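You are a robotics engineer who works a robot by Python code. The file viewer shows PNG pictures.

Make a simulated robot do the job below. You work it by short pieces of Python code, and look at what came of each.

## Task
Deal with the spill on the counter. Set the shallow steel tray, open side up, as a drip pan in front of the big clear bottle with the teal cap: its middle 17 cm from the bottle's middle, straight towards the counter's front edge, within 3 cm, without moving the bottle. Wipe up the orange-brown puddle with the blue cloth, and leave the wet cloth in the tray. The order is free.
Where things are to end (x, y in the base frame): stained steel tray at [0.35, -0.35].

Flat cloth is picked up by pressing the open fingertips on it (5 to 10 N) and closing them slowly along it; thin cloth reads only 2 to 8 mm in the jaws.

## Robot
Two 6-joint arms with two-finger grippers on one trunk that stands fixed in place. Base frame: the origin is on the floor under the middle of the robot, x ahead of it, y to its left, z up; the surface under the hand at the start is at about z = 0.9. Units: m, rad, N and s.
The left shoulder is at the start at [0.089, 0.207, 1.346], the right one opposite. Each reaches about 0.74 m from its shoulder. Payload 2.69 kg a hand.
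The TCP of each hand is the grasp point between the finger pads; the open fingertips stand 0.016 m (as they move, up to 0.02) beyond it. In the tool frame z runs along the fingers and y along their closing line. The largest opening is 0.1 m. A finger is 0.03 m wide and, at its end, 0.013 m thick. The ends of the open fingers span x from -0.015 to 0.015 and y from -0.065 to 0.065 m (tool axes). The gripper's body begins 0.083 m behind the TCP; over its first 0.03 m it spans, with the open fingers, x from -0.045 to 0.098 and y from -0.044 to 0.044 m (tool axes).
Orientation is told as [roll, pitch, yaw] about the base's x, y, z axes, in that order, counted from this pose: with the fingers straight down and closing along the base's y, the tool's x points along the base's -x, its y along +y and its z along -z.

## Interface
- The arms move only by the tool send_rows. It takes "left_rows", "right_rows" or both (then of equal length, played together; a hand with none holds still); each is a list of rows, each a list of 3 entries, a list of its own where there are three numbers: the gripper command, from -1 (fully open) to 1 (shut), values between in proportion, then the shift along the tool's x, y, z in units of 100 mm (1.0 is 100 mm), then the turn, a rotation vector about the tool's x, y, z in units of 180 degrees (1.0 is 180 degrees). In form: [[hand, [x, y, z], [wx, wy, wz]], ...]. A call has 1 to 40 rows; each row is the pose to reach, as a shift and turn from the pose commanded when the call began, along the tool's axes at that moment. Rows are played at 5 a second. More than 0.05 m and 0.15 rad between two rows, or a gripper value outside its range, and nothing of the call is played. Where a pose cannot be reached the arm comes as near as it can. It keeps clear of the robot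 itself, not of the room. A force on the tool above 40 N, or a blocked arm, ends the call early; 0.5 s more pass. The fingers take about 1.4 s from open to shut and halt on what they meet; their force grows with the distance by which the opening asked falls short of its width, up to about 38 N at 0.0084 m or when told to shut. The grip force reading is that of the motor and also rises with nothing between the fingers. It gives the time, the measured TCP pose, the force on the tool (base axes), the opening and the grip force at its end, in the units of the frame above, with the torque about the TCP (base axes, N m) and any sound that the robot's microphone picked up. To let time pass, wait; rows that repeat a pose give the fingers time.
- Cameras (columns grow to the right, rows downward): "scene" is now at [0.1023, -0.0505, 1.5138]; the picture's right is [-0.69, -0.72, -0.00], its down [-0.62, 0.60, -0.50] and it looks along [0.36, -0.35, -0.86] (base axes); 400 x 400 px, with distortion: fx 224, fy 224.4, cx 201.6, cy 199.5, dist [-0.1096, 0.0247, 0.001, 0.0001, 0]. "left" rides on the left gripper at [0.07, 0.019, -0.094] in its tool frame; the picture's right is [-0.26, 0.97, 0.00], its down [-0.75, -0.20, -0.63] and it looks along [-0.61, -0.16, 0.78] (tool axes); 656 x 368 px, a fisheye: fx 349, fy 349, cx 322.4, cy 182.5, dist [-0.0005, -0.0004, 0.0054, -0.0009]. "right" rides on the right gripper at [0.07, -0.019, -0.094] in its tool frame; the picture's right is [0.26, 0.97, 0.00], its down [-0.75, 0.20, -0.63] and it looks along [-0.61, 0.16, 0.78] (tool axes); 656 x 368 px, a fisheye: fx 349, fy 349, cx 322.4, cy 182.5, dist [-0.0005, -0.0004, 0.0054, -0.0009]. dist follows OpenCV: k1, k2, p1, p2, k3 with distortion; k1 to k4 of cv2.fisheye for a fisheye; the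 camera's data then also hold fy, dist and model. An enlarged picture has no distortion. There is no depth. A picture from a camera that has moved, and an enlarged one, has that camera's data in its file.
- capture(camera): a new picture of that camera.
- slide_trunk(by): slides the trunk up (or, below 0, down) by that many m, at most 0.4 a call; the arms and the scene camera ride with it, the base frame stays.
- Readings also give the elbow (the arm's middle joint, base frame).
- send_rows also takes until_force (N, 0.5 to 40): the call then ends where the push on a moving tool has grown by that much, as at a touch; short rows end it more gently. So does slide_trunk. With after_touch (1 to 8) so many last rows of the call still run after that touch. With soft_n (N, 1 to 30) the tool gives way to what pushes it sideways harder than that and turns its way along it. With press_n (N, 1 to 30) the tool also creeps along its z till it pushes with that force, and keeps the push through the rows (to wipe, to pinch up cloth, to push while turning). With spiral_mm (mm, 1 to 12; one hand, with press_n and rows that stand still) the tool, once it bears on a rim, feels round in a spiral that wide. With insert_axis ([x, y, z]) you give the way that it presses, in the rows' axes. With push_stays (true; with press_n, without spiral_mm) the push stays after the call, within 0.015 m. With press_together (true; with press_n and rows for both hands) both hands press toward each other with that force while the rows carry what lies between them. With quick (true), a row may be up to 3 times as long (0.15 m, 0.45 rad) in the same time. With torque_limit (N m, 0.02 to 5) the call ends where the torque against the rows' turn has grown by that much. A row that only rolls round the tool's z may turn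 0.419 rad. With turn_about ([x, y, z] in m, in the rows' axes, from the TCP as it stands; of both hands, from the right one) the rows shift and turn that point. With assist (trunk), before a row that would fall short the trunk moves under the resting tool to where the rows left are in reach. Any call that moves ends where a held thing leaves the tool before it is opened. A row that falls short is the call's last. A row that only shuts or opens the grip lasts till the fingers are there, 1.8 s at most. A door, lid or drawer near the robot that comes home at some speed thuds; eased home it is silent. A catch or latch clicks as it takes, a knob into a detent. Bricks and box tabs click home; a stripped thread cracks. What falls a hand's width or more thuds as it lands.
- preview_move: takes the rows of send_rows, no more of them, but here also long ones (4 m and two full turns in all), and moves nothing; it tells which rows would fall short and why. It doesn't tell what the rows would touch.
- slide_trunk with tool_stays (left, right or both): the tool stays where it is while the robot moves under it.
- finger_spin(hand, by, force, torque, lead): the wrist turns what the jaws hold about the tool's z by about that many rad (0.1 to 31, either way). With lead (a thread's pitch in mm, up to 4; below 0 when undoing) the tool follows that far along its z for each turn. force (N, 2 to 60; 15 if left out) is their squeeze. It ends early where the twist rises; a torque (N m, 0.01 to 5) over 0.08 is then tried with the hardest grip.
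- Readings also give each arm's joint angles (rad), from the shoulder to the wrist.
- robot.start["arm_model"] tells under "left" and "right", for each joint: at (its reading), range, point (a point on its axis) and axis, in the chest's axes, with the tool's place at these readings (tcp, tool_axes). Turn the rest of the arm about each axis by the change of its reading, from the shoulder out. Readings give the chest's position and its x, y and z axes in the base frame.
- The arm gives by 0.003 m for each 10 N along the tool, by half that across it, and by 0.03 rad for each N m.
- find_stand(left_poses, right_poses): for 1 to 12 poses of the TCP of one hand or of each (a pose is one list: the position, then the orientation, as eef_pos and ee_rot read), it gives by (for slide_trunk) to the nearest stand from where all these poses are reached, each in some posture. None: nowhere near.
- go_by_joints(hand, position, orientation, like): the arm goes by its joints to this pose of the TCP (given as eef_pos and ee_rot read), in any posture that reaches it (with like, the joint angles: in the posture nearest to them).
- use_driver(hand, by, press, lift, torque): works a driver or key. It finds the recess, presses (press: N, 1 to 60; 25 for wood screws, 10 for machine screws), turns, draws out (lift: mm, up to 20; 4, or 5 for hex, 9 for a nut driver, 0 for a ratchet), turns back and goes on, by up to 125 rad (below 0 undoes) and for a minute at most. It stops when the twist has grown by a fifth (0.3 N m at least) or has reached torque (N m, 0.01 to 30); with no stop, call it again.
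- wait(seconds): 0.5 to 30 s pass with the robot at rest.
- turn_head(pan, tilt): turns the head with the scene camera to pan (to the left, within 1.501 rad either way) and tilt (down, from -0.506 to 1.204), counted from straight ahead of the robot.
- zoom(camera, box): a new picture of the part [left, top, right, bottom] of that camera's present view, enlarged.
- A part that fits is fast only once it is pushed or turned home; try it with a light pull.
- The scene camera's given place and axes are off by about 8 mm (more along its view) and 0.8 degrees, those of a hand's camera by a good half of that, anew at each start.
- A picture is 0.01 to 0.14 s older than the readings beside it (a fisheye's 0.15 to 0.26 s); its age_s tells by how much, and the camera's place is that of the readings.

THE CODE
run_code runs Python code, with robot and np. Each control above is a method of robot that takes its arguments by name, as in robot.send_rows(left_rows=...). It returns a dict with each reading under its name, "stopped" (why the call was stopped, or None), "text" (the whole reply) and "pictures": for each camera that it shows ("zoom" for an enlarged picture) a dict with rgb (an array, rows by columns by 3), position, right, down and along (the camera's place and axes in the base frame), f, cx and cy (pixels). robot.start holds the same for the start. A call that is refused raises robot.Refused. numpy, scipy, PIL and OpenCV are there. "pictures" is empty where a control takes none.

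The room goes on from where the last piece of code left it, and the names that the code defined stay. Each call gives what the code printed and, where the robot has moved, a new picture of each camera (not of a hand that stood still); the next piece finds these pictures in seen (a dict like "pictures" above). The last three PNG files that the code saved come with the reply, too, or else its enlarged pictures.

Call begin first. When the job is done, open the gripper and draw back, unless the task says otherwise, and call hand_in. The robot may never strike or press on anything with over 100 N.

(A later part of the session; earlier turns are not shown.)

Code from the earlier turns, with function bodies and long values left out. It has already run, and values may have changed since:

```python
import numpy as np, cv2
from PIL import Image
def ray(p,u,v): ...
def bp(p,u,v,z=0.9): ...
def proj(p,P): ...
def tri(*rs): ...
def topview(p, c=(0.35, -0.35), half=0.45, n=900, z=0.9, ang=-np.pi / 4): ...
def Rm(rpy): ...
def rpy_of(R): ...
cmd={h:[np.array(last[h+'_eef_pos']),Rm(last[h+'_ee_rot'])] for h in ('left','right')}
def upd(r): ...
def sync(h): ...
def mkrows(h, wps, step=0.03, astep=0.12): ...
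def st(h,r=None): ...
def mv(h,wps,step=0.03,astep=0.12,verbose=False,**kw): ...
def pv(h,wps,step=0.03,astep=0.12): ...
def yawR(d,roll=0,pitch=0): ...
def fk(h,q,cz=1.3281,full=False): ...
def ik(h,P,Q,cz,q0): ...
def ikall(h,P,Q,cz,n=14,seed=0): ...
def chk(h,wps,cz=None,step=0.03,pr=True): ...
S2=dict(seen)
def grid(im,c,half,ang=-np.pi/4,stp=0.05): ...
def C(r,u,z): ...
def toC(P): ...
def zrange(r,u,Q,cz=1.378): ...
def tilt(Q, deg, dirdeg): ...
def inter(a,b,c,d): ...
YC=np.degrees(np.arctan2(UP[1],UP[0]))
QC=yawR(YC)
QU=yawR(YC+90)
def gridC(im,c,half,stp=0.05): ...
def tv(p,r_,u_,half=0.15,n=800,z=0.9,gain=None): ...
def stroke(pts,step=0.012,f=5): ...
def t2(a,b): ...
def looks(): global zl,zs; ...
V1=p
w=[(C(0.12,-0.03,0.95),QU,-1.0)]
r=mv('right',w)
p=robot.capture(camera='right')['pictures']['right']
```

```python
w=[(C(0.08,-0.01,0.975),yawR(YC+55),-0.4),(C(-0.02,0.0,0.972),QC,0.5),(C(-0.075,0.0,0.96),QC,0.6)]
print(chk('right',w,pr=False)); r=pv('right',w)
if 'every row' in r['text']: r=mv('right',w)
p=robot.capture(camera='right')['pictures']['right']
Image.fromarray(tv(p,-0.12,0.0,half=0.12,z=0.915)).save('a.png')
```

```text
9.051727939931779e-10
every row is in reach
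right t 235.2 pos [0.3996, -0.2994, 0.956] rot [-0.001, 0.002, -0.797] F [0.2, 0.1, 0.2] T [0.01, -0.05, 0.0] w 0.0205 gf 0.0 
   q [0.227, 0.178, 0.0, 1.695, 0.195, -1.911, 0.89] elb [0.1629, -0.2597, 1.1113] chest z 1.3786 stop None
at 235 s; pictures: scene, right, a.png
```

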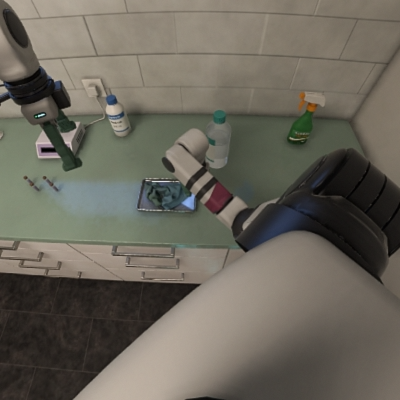

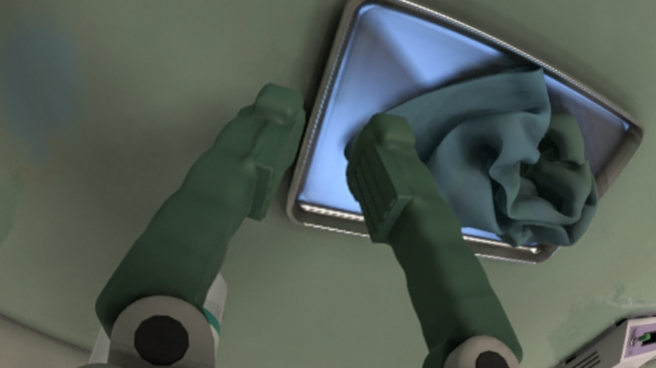

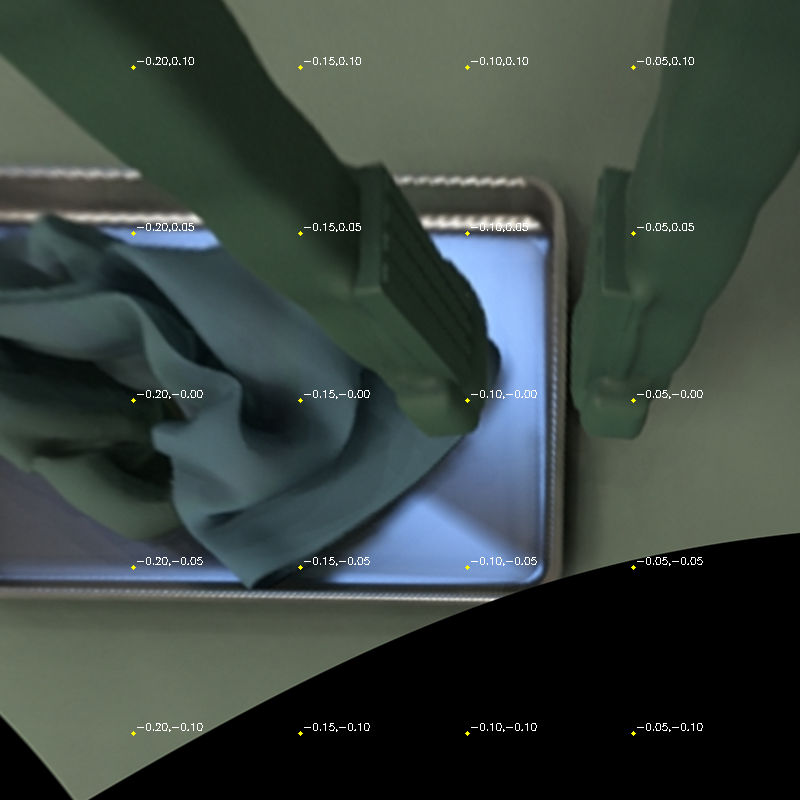

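```python
sync('right')
r=mv('right',[(C(-0.073,-0.018,0.945),QC,0.6,3)])
r=mv('right',[(C(-0.073,-0.018,0.9235),QC,0.6)],step=0.003,until_force=3)
```

```text
right t 236.2 pos [0.3872, -0.289, 0.9461] rot [0.001, 0.004, -0.796] F [-0.1, 0.8, -0.1] T [0.04, -0.01, -0.04] w 0.0205 gf 0.0 
   q [0.182, 0.127, 0.0, 1.719, 0.141, -1.894, 0.873] elb [0.1503, -0.2464, 1.103] chest z 1.3793 stop None
right t 238.3 pos [0.389, -0.2884, 0.9245] rot [0.0, -0.001, -0.792] F [-0.9, 0.3, 0.0] T [-0.03, -0.04, -0.02] w 0.0205 gf 0.0 
   q [0.175, 0.113, 0.0, 1.634, 0.119, -1.801, 0.852] elb [0.1515, -0.2411, 1.0989] chest z 1.3793 stop None
at 238 s; pictures: scene, right
```

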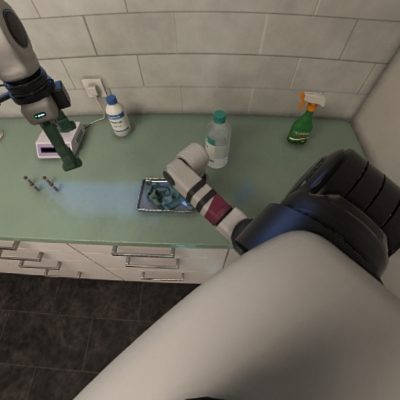

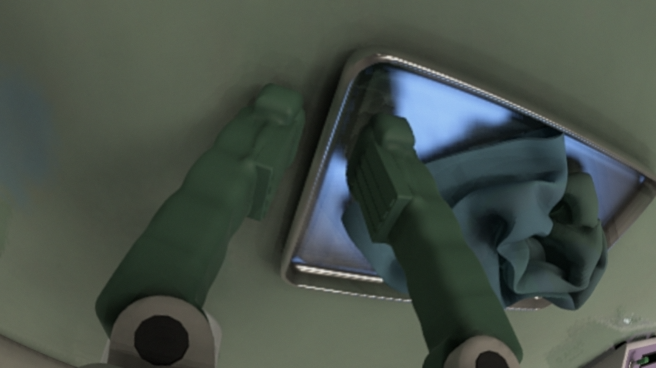

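```python
r=mv('right',[(None,None,1.0,5),(None,None,1.0,2)])
if 0.001<r['right_grip_width']<0.008:
    w=[(C(-0.068,-0.018,0.926),QC,1.0,2),(C(0.099,-0.021,0.926),QC,1.0,20),(C(0.099,-0.021,0.9235),QC,1.0,2)]
    r=pv('right',w)
    if 'every row' in r['text']: r=mv('right',w)
zl=robot.zoom(camera='left',box=[275,130,475,330])['pictures']['zoom']
Image.fromarray(zl['rgb']).save('a.png')
Image.fromarray(tv(zl,0.0,0.05,half=0.17,z=0.915)).save('b.png')
```

```text
right t 240.4 pos [0.389, -0.288, 0.9245] rot [0.001, -0.001, -0.793] F [0.5, 0.6, -0.3] T [-0.03, 0.01, -0.06] w 0.0032 gf 35.2 
   q [0.176, 0.113, 0.0, 1.634, 0.119, -1.801, 0.853] elb [0.1515, -0.2411, 1.0989] chest z 1.3793 stop None
every row is in reach
right t 245.5 pos [0.2646, -0.4064, 0.9264] rot [0.0, 0.001, -0.793] F [0.0, 0.6, -1.1] T [-0.05, -0.04, 0.02] w 0.0028 gf 35.1 
   q [-0.26, 0.56, 0.0, 1.948, 0.552, -1.644, 0.913] elb [0.0182, -0.3621, 1.1383] chest z 1.3793 stop None
at 246 s; pictures: scene, right, a.png, b.png
```

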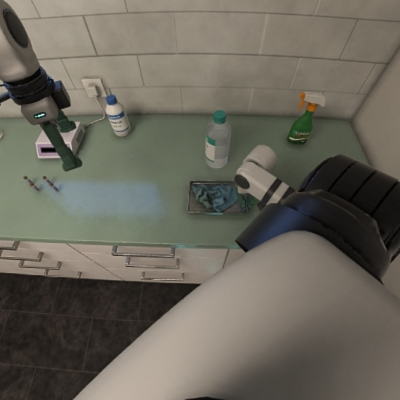

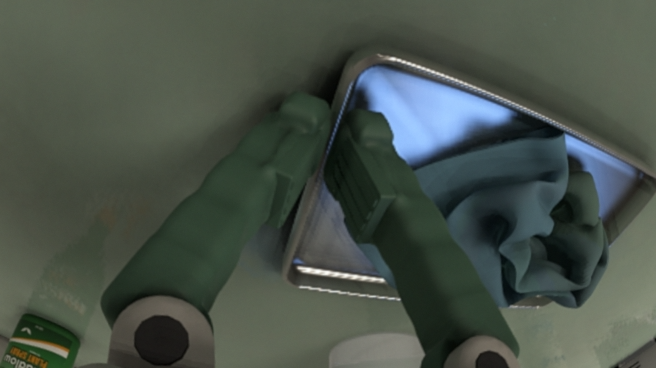

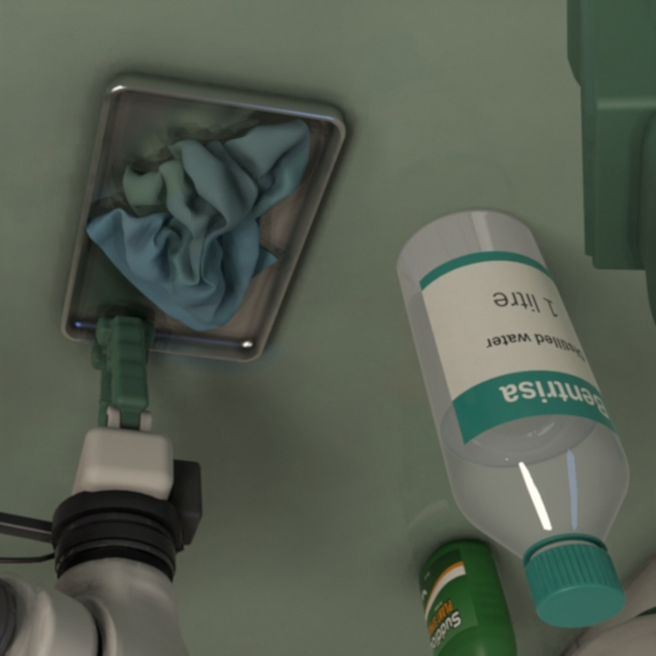

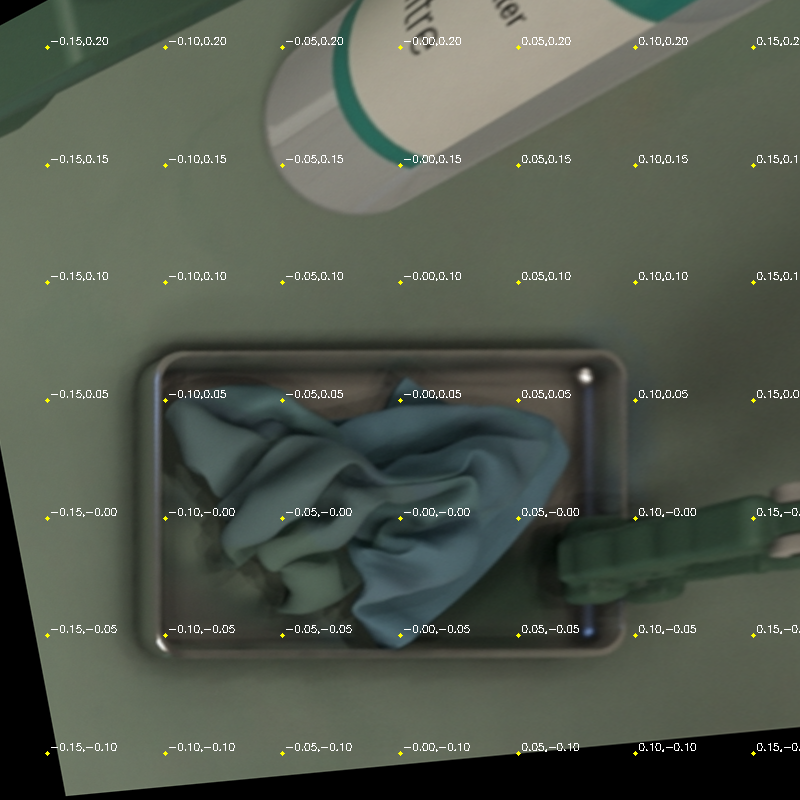

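```python
sync('right'); P=cmd['right'][0].copy(); P[2]=0.924
r=mv('right',[(P,None,1.0,2),(None,None,0.6,4),(None,None,0.6,2),(P+[0,0,0.05],None,0.6,5)])
w=[(C(0.13,0.0,1.02),QC,-0.3),(C(0.22,0.05,1.03),yawR(YC+50),-1.0)]
r=pv('right',w)
if 'every row' in r['text']: r=mv('right',w)
r=robot.wait(seconds=2)
zl=robot.zoom(camera='left',box=[275,130,475,330])['pictures']['zoom']
zs=robot.zoom(camera='scene',box=[165,105,295,235])['pictures']['zoom']
Image.fromarray(zl['rgb']).save('a.png')
Image.fromarray(cv2.resize(zs['rgb'],None,fx=2,fy=2,interpolation=cv2.INTER_CUBIC)).save('b.png')
Image.fromarray(tv(zs,0.03,0.05,half=0.2,z=0.915)).save('c.png')
```

```text
right t 249.7 pos [0.2653, -0.4055, 0.9725] rot [0.002, 0.0, -0.791] F [1.0, 0.8, -0.5] T [-0.03, 0.0, -0.01] w 0.0201 gf 0.1 
   q [-0.284, 0.703, 0.0, 2.121, 0.693, -1.723, 1.058] elb [0.0198, -0.3984, 1.162] chest z 1.3793 stop None
every row is in reach
right t 252.1 pos [0.2225, -0.5428, 1.0275] rot [0.003, -0.002, 0.085] F [-0.8, 0.6, 0.5] T [-0.02, 0.02, 0.01] w 0.0998 gf 0.0 
   q [-0.658, 1.504, 0.0, 1.916, 1.34, -0.984, 0.108] elb [0.0172, -0.4971, 1.368] chest z 1.3792 stop None
at 254 s; pictures: scene, right, a.png, b.png, c.png
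```

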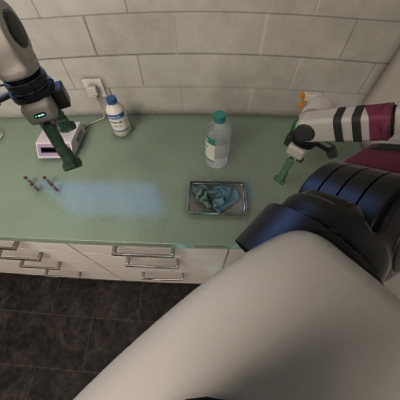

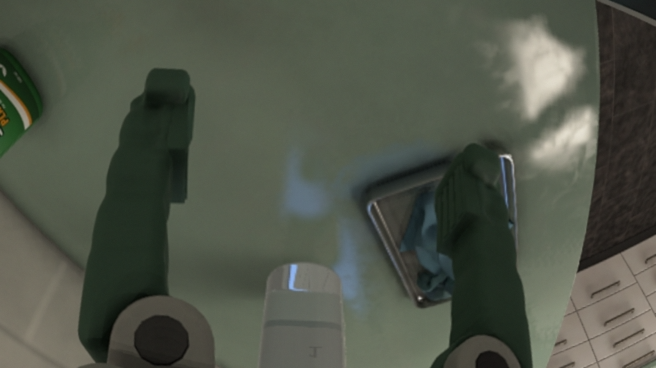

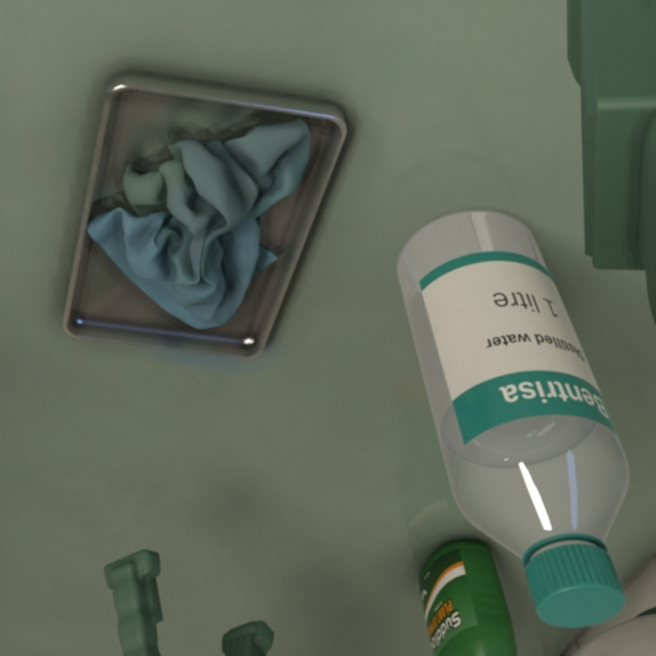

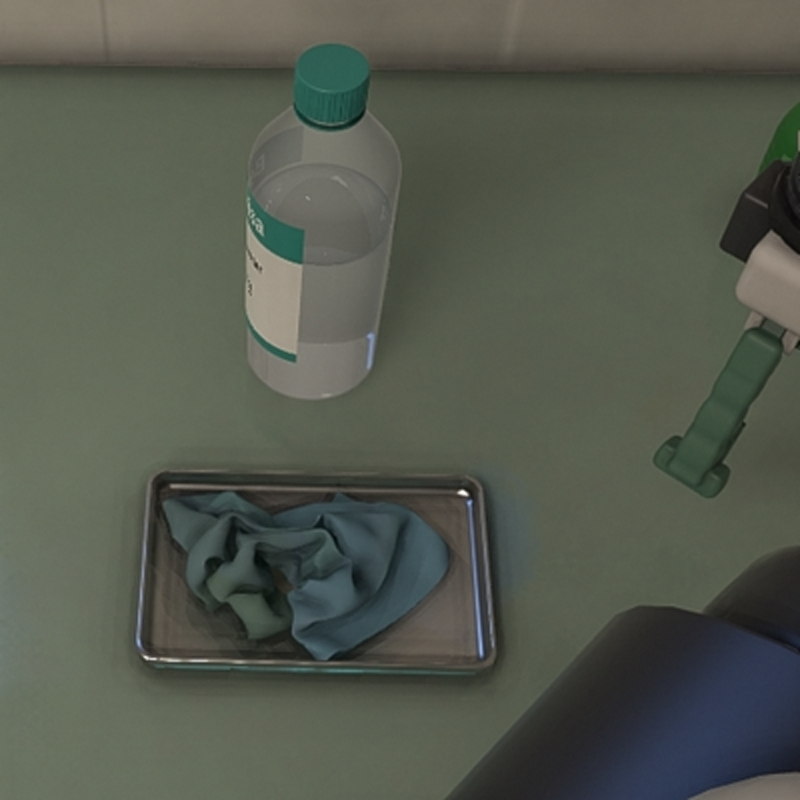

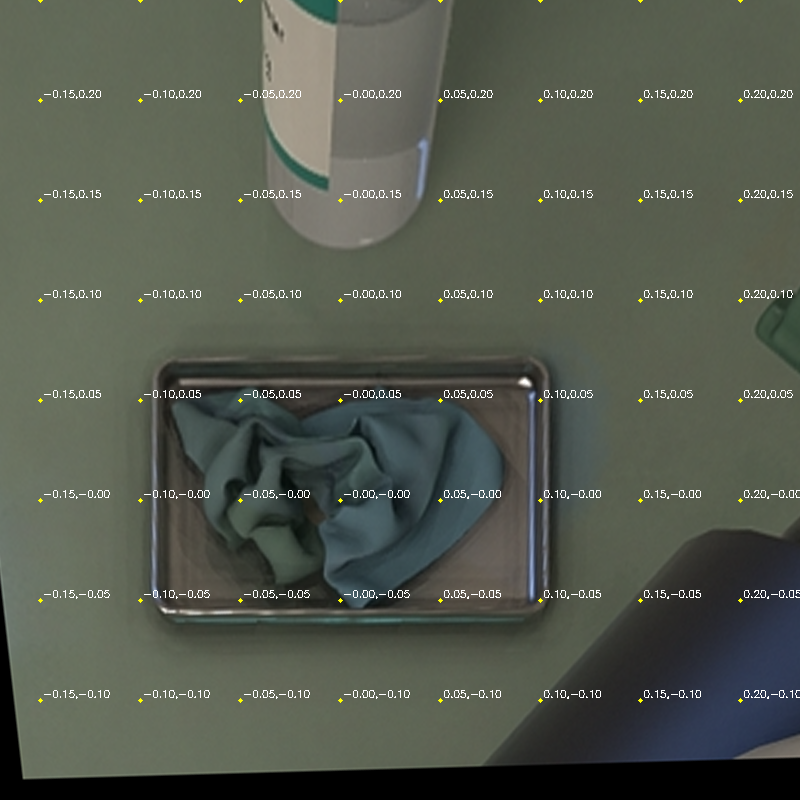

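```python
cs=[tri(ray(zl,*a),ray(zs,b[0]/2,b[1]/2))[0] for a,b in [((108,77),(135,667)),((349,113),(149,470)),((260,360),(487,473)),((62,336),(498,672))]]
tc=np.mean(cs,0)
cap,e=tri(ray(zl,579,596),ray(zs,332/2,67/2))
print('tray',tc,'rim z',[round(c[2],3) for c in cs],'cap',cap,e)
print('tray-bottle in counter axes',toC(tc)-toC(cap),'dist',np.linalg.norm((tc-cap)[:2]),'to goal',np.linalg.norm(tc[:2]-[0.35,-0.35]))
a=S2['scene']['rgb'];b=seen['scene']['rgb']
Image.fromarray(cv2.resize(np.vstack([a[80:250],b[80:250]]),None,fx=3,fy=3,interpolation=cv2.INTER_CUBIC)).save('a.png')
```

```text
tray [ 0.3506 -0.3648  0.9012] rim z [np.float64(0.9), np.float64(0.899), np.float64(0.901), np.float64(0.904)] cap [ 0.4729 -0.4853  1.1108] [0.0013348577165929116, 0.0013348577165927273]
tray-bottle in counter axes [ 0.0029 -0.1717] dist 0.17168454729063207 to goal 0.014833728310367323
at 254 s; pictures: a.png
```

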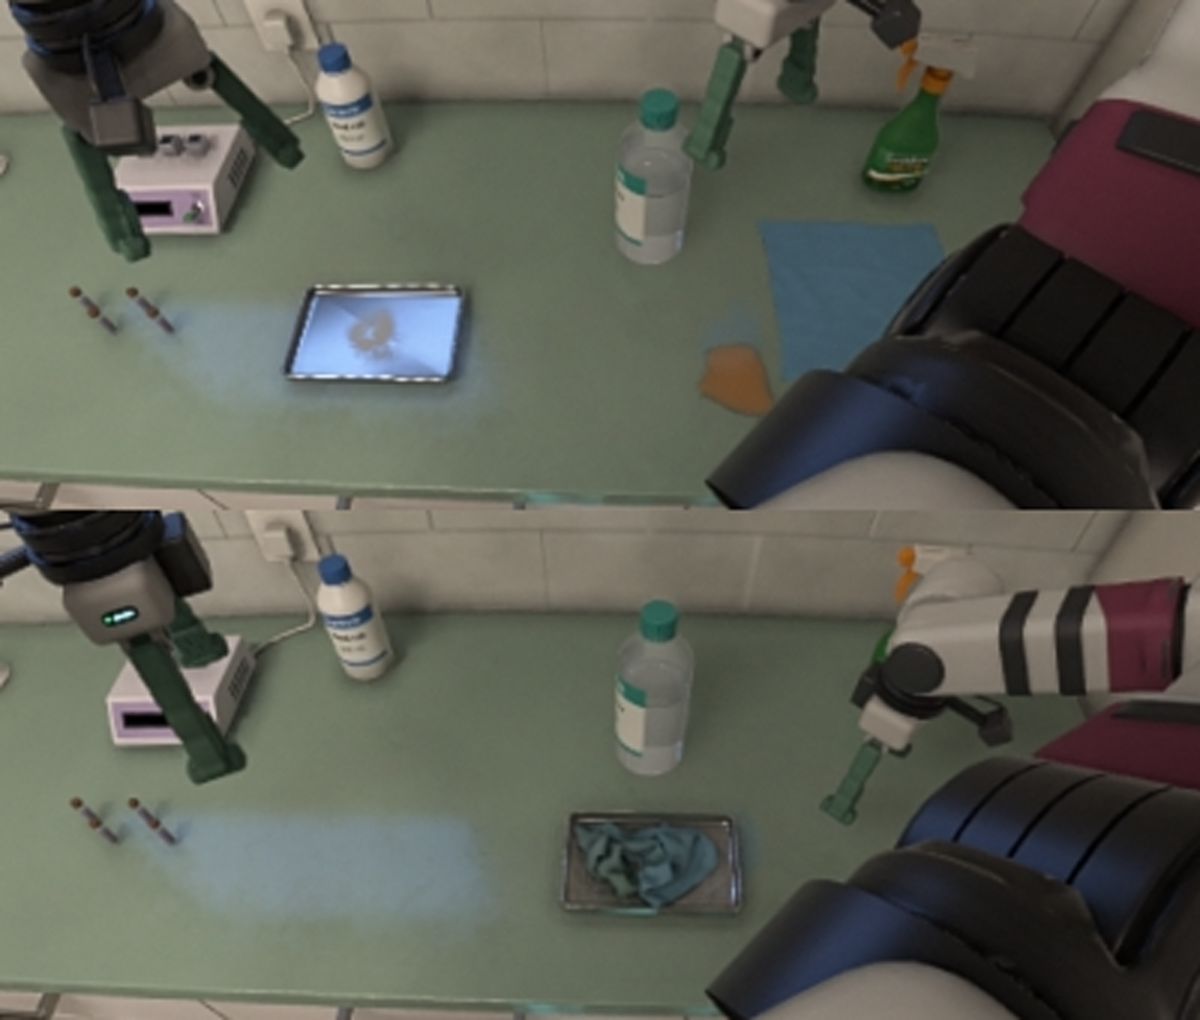

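Request:
hand_in()

```text
Handed in.
```

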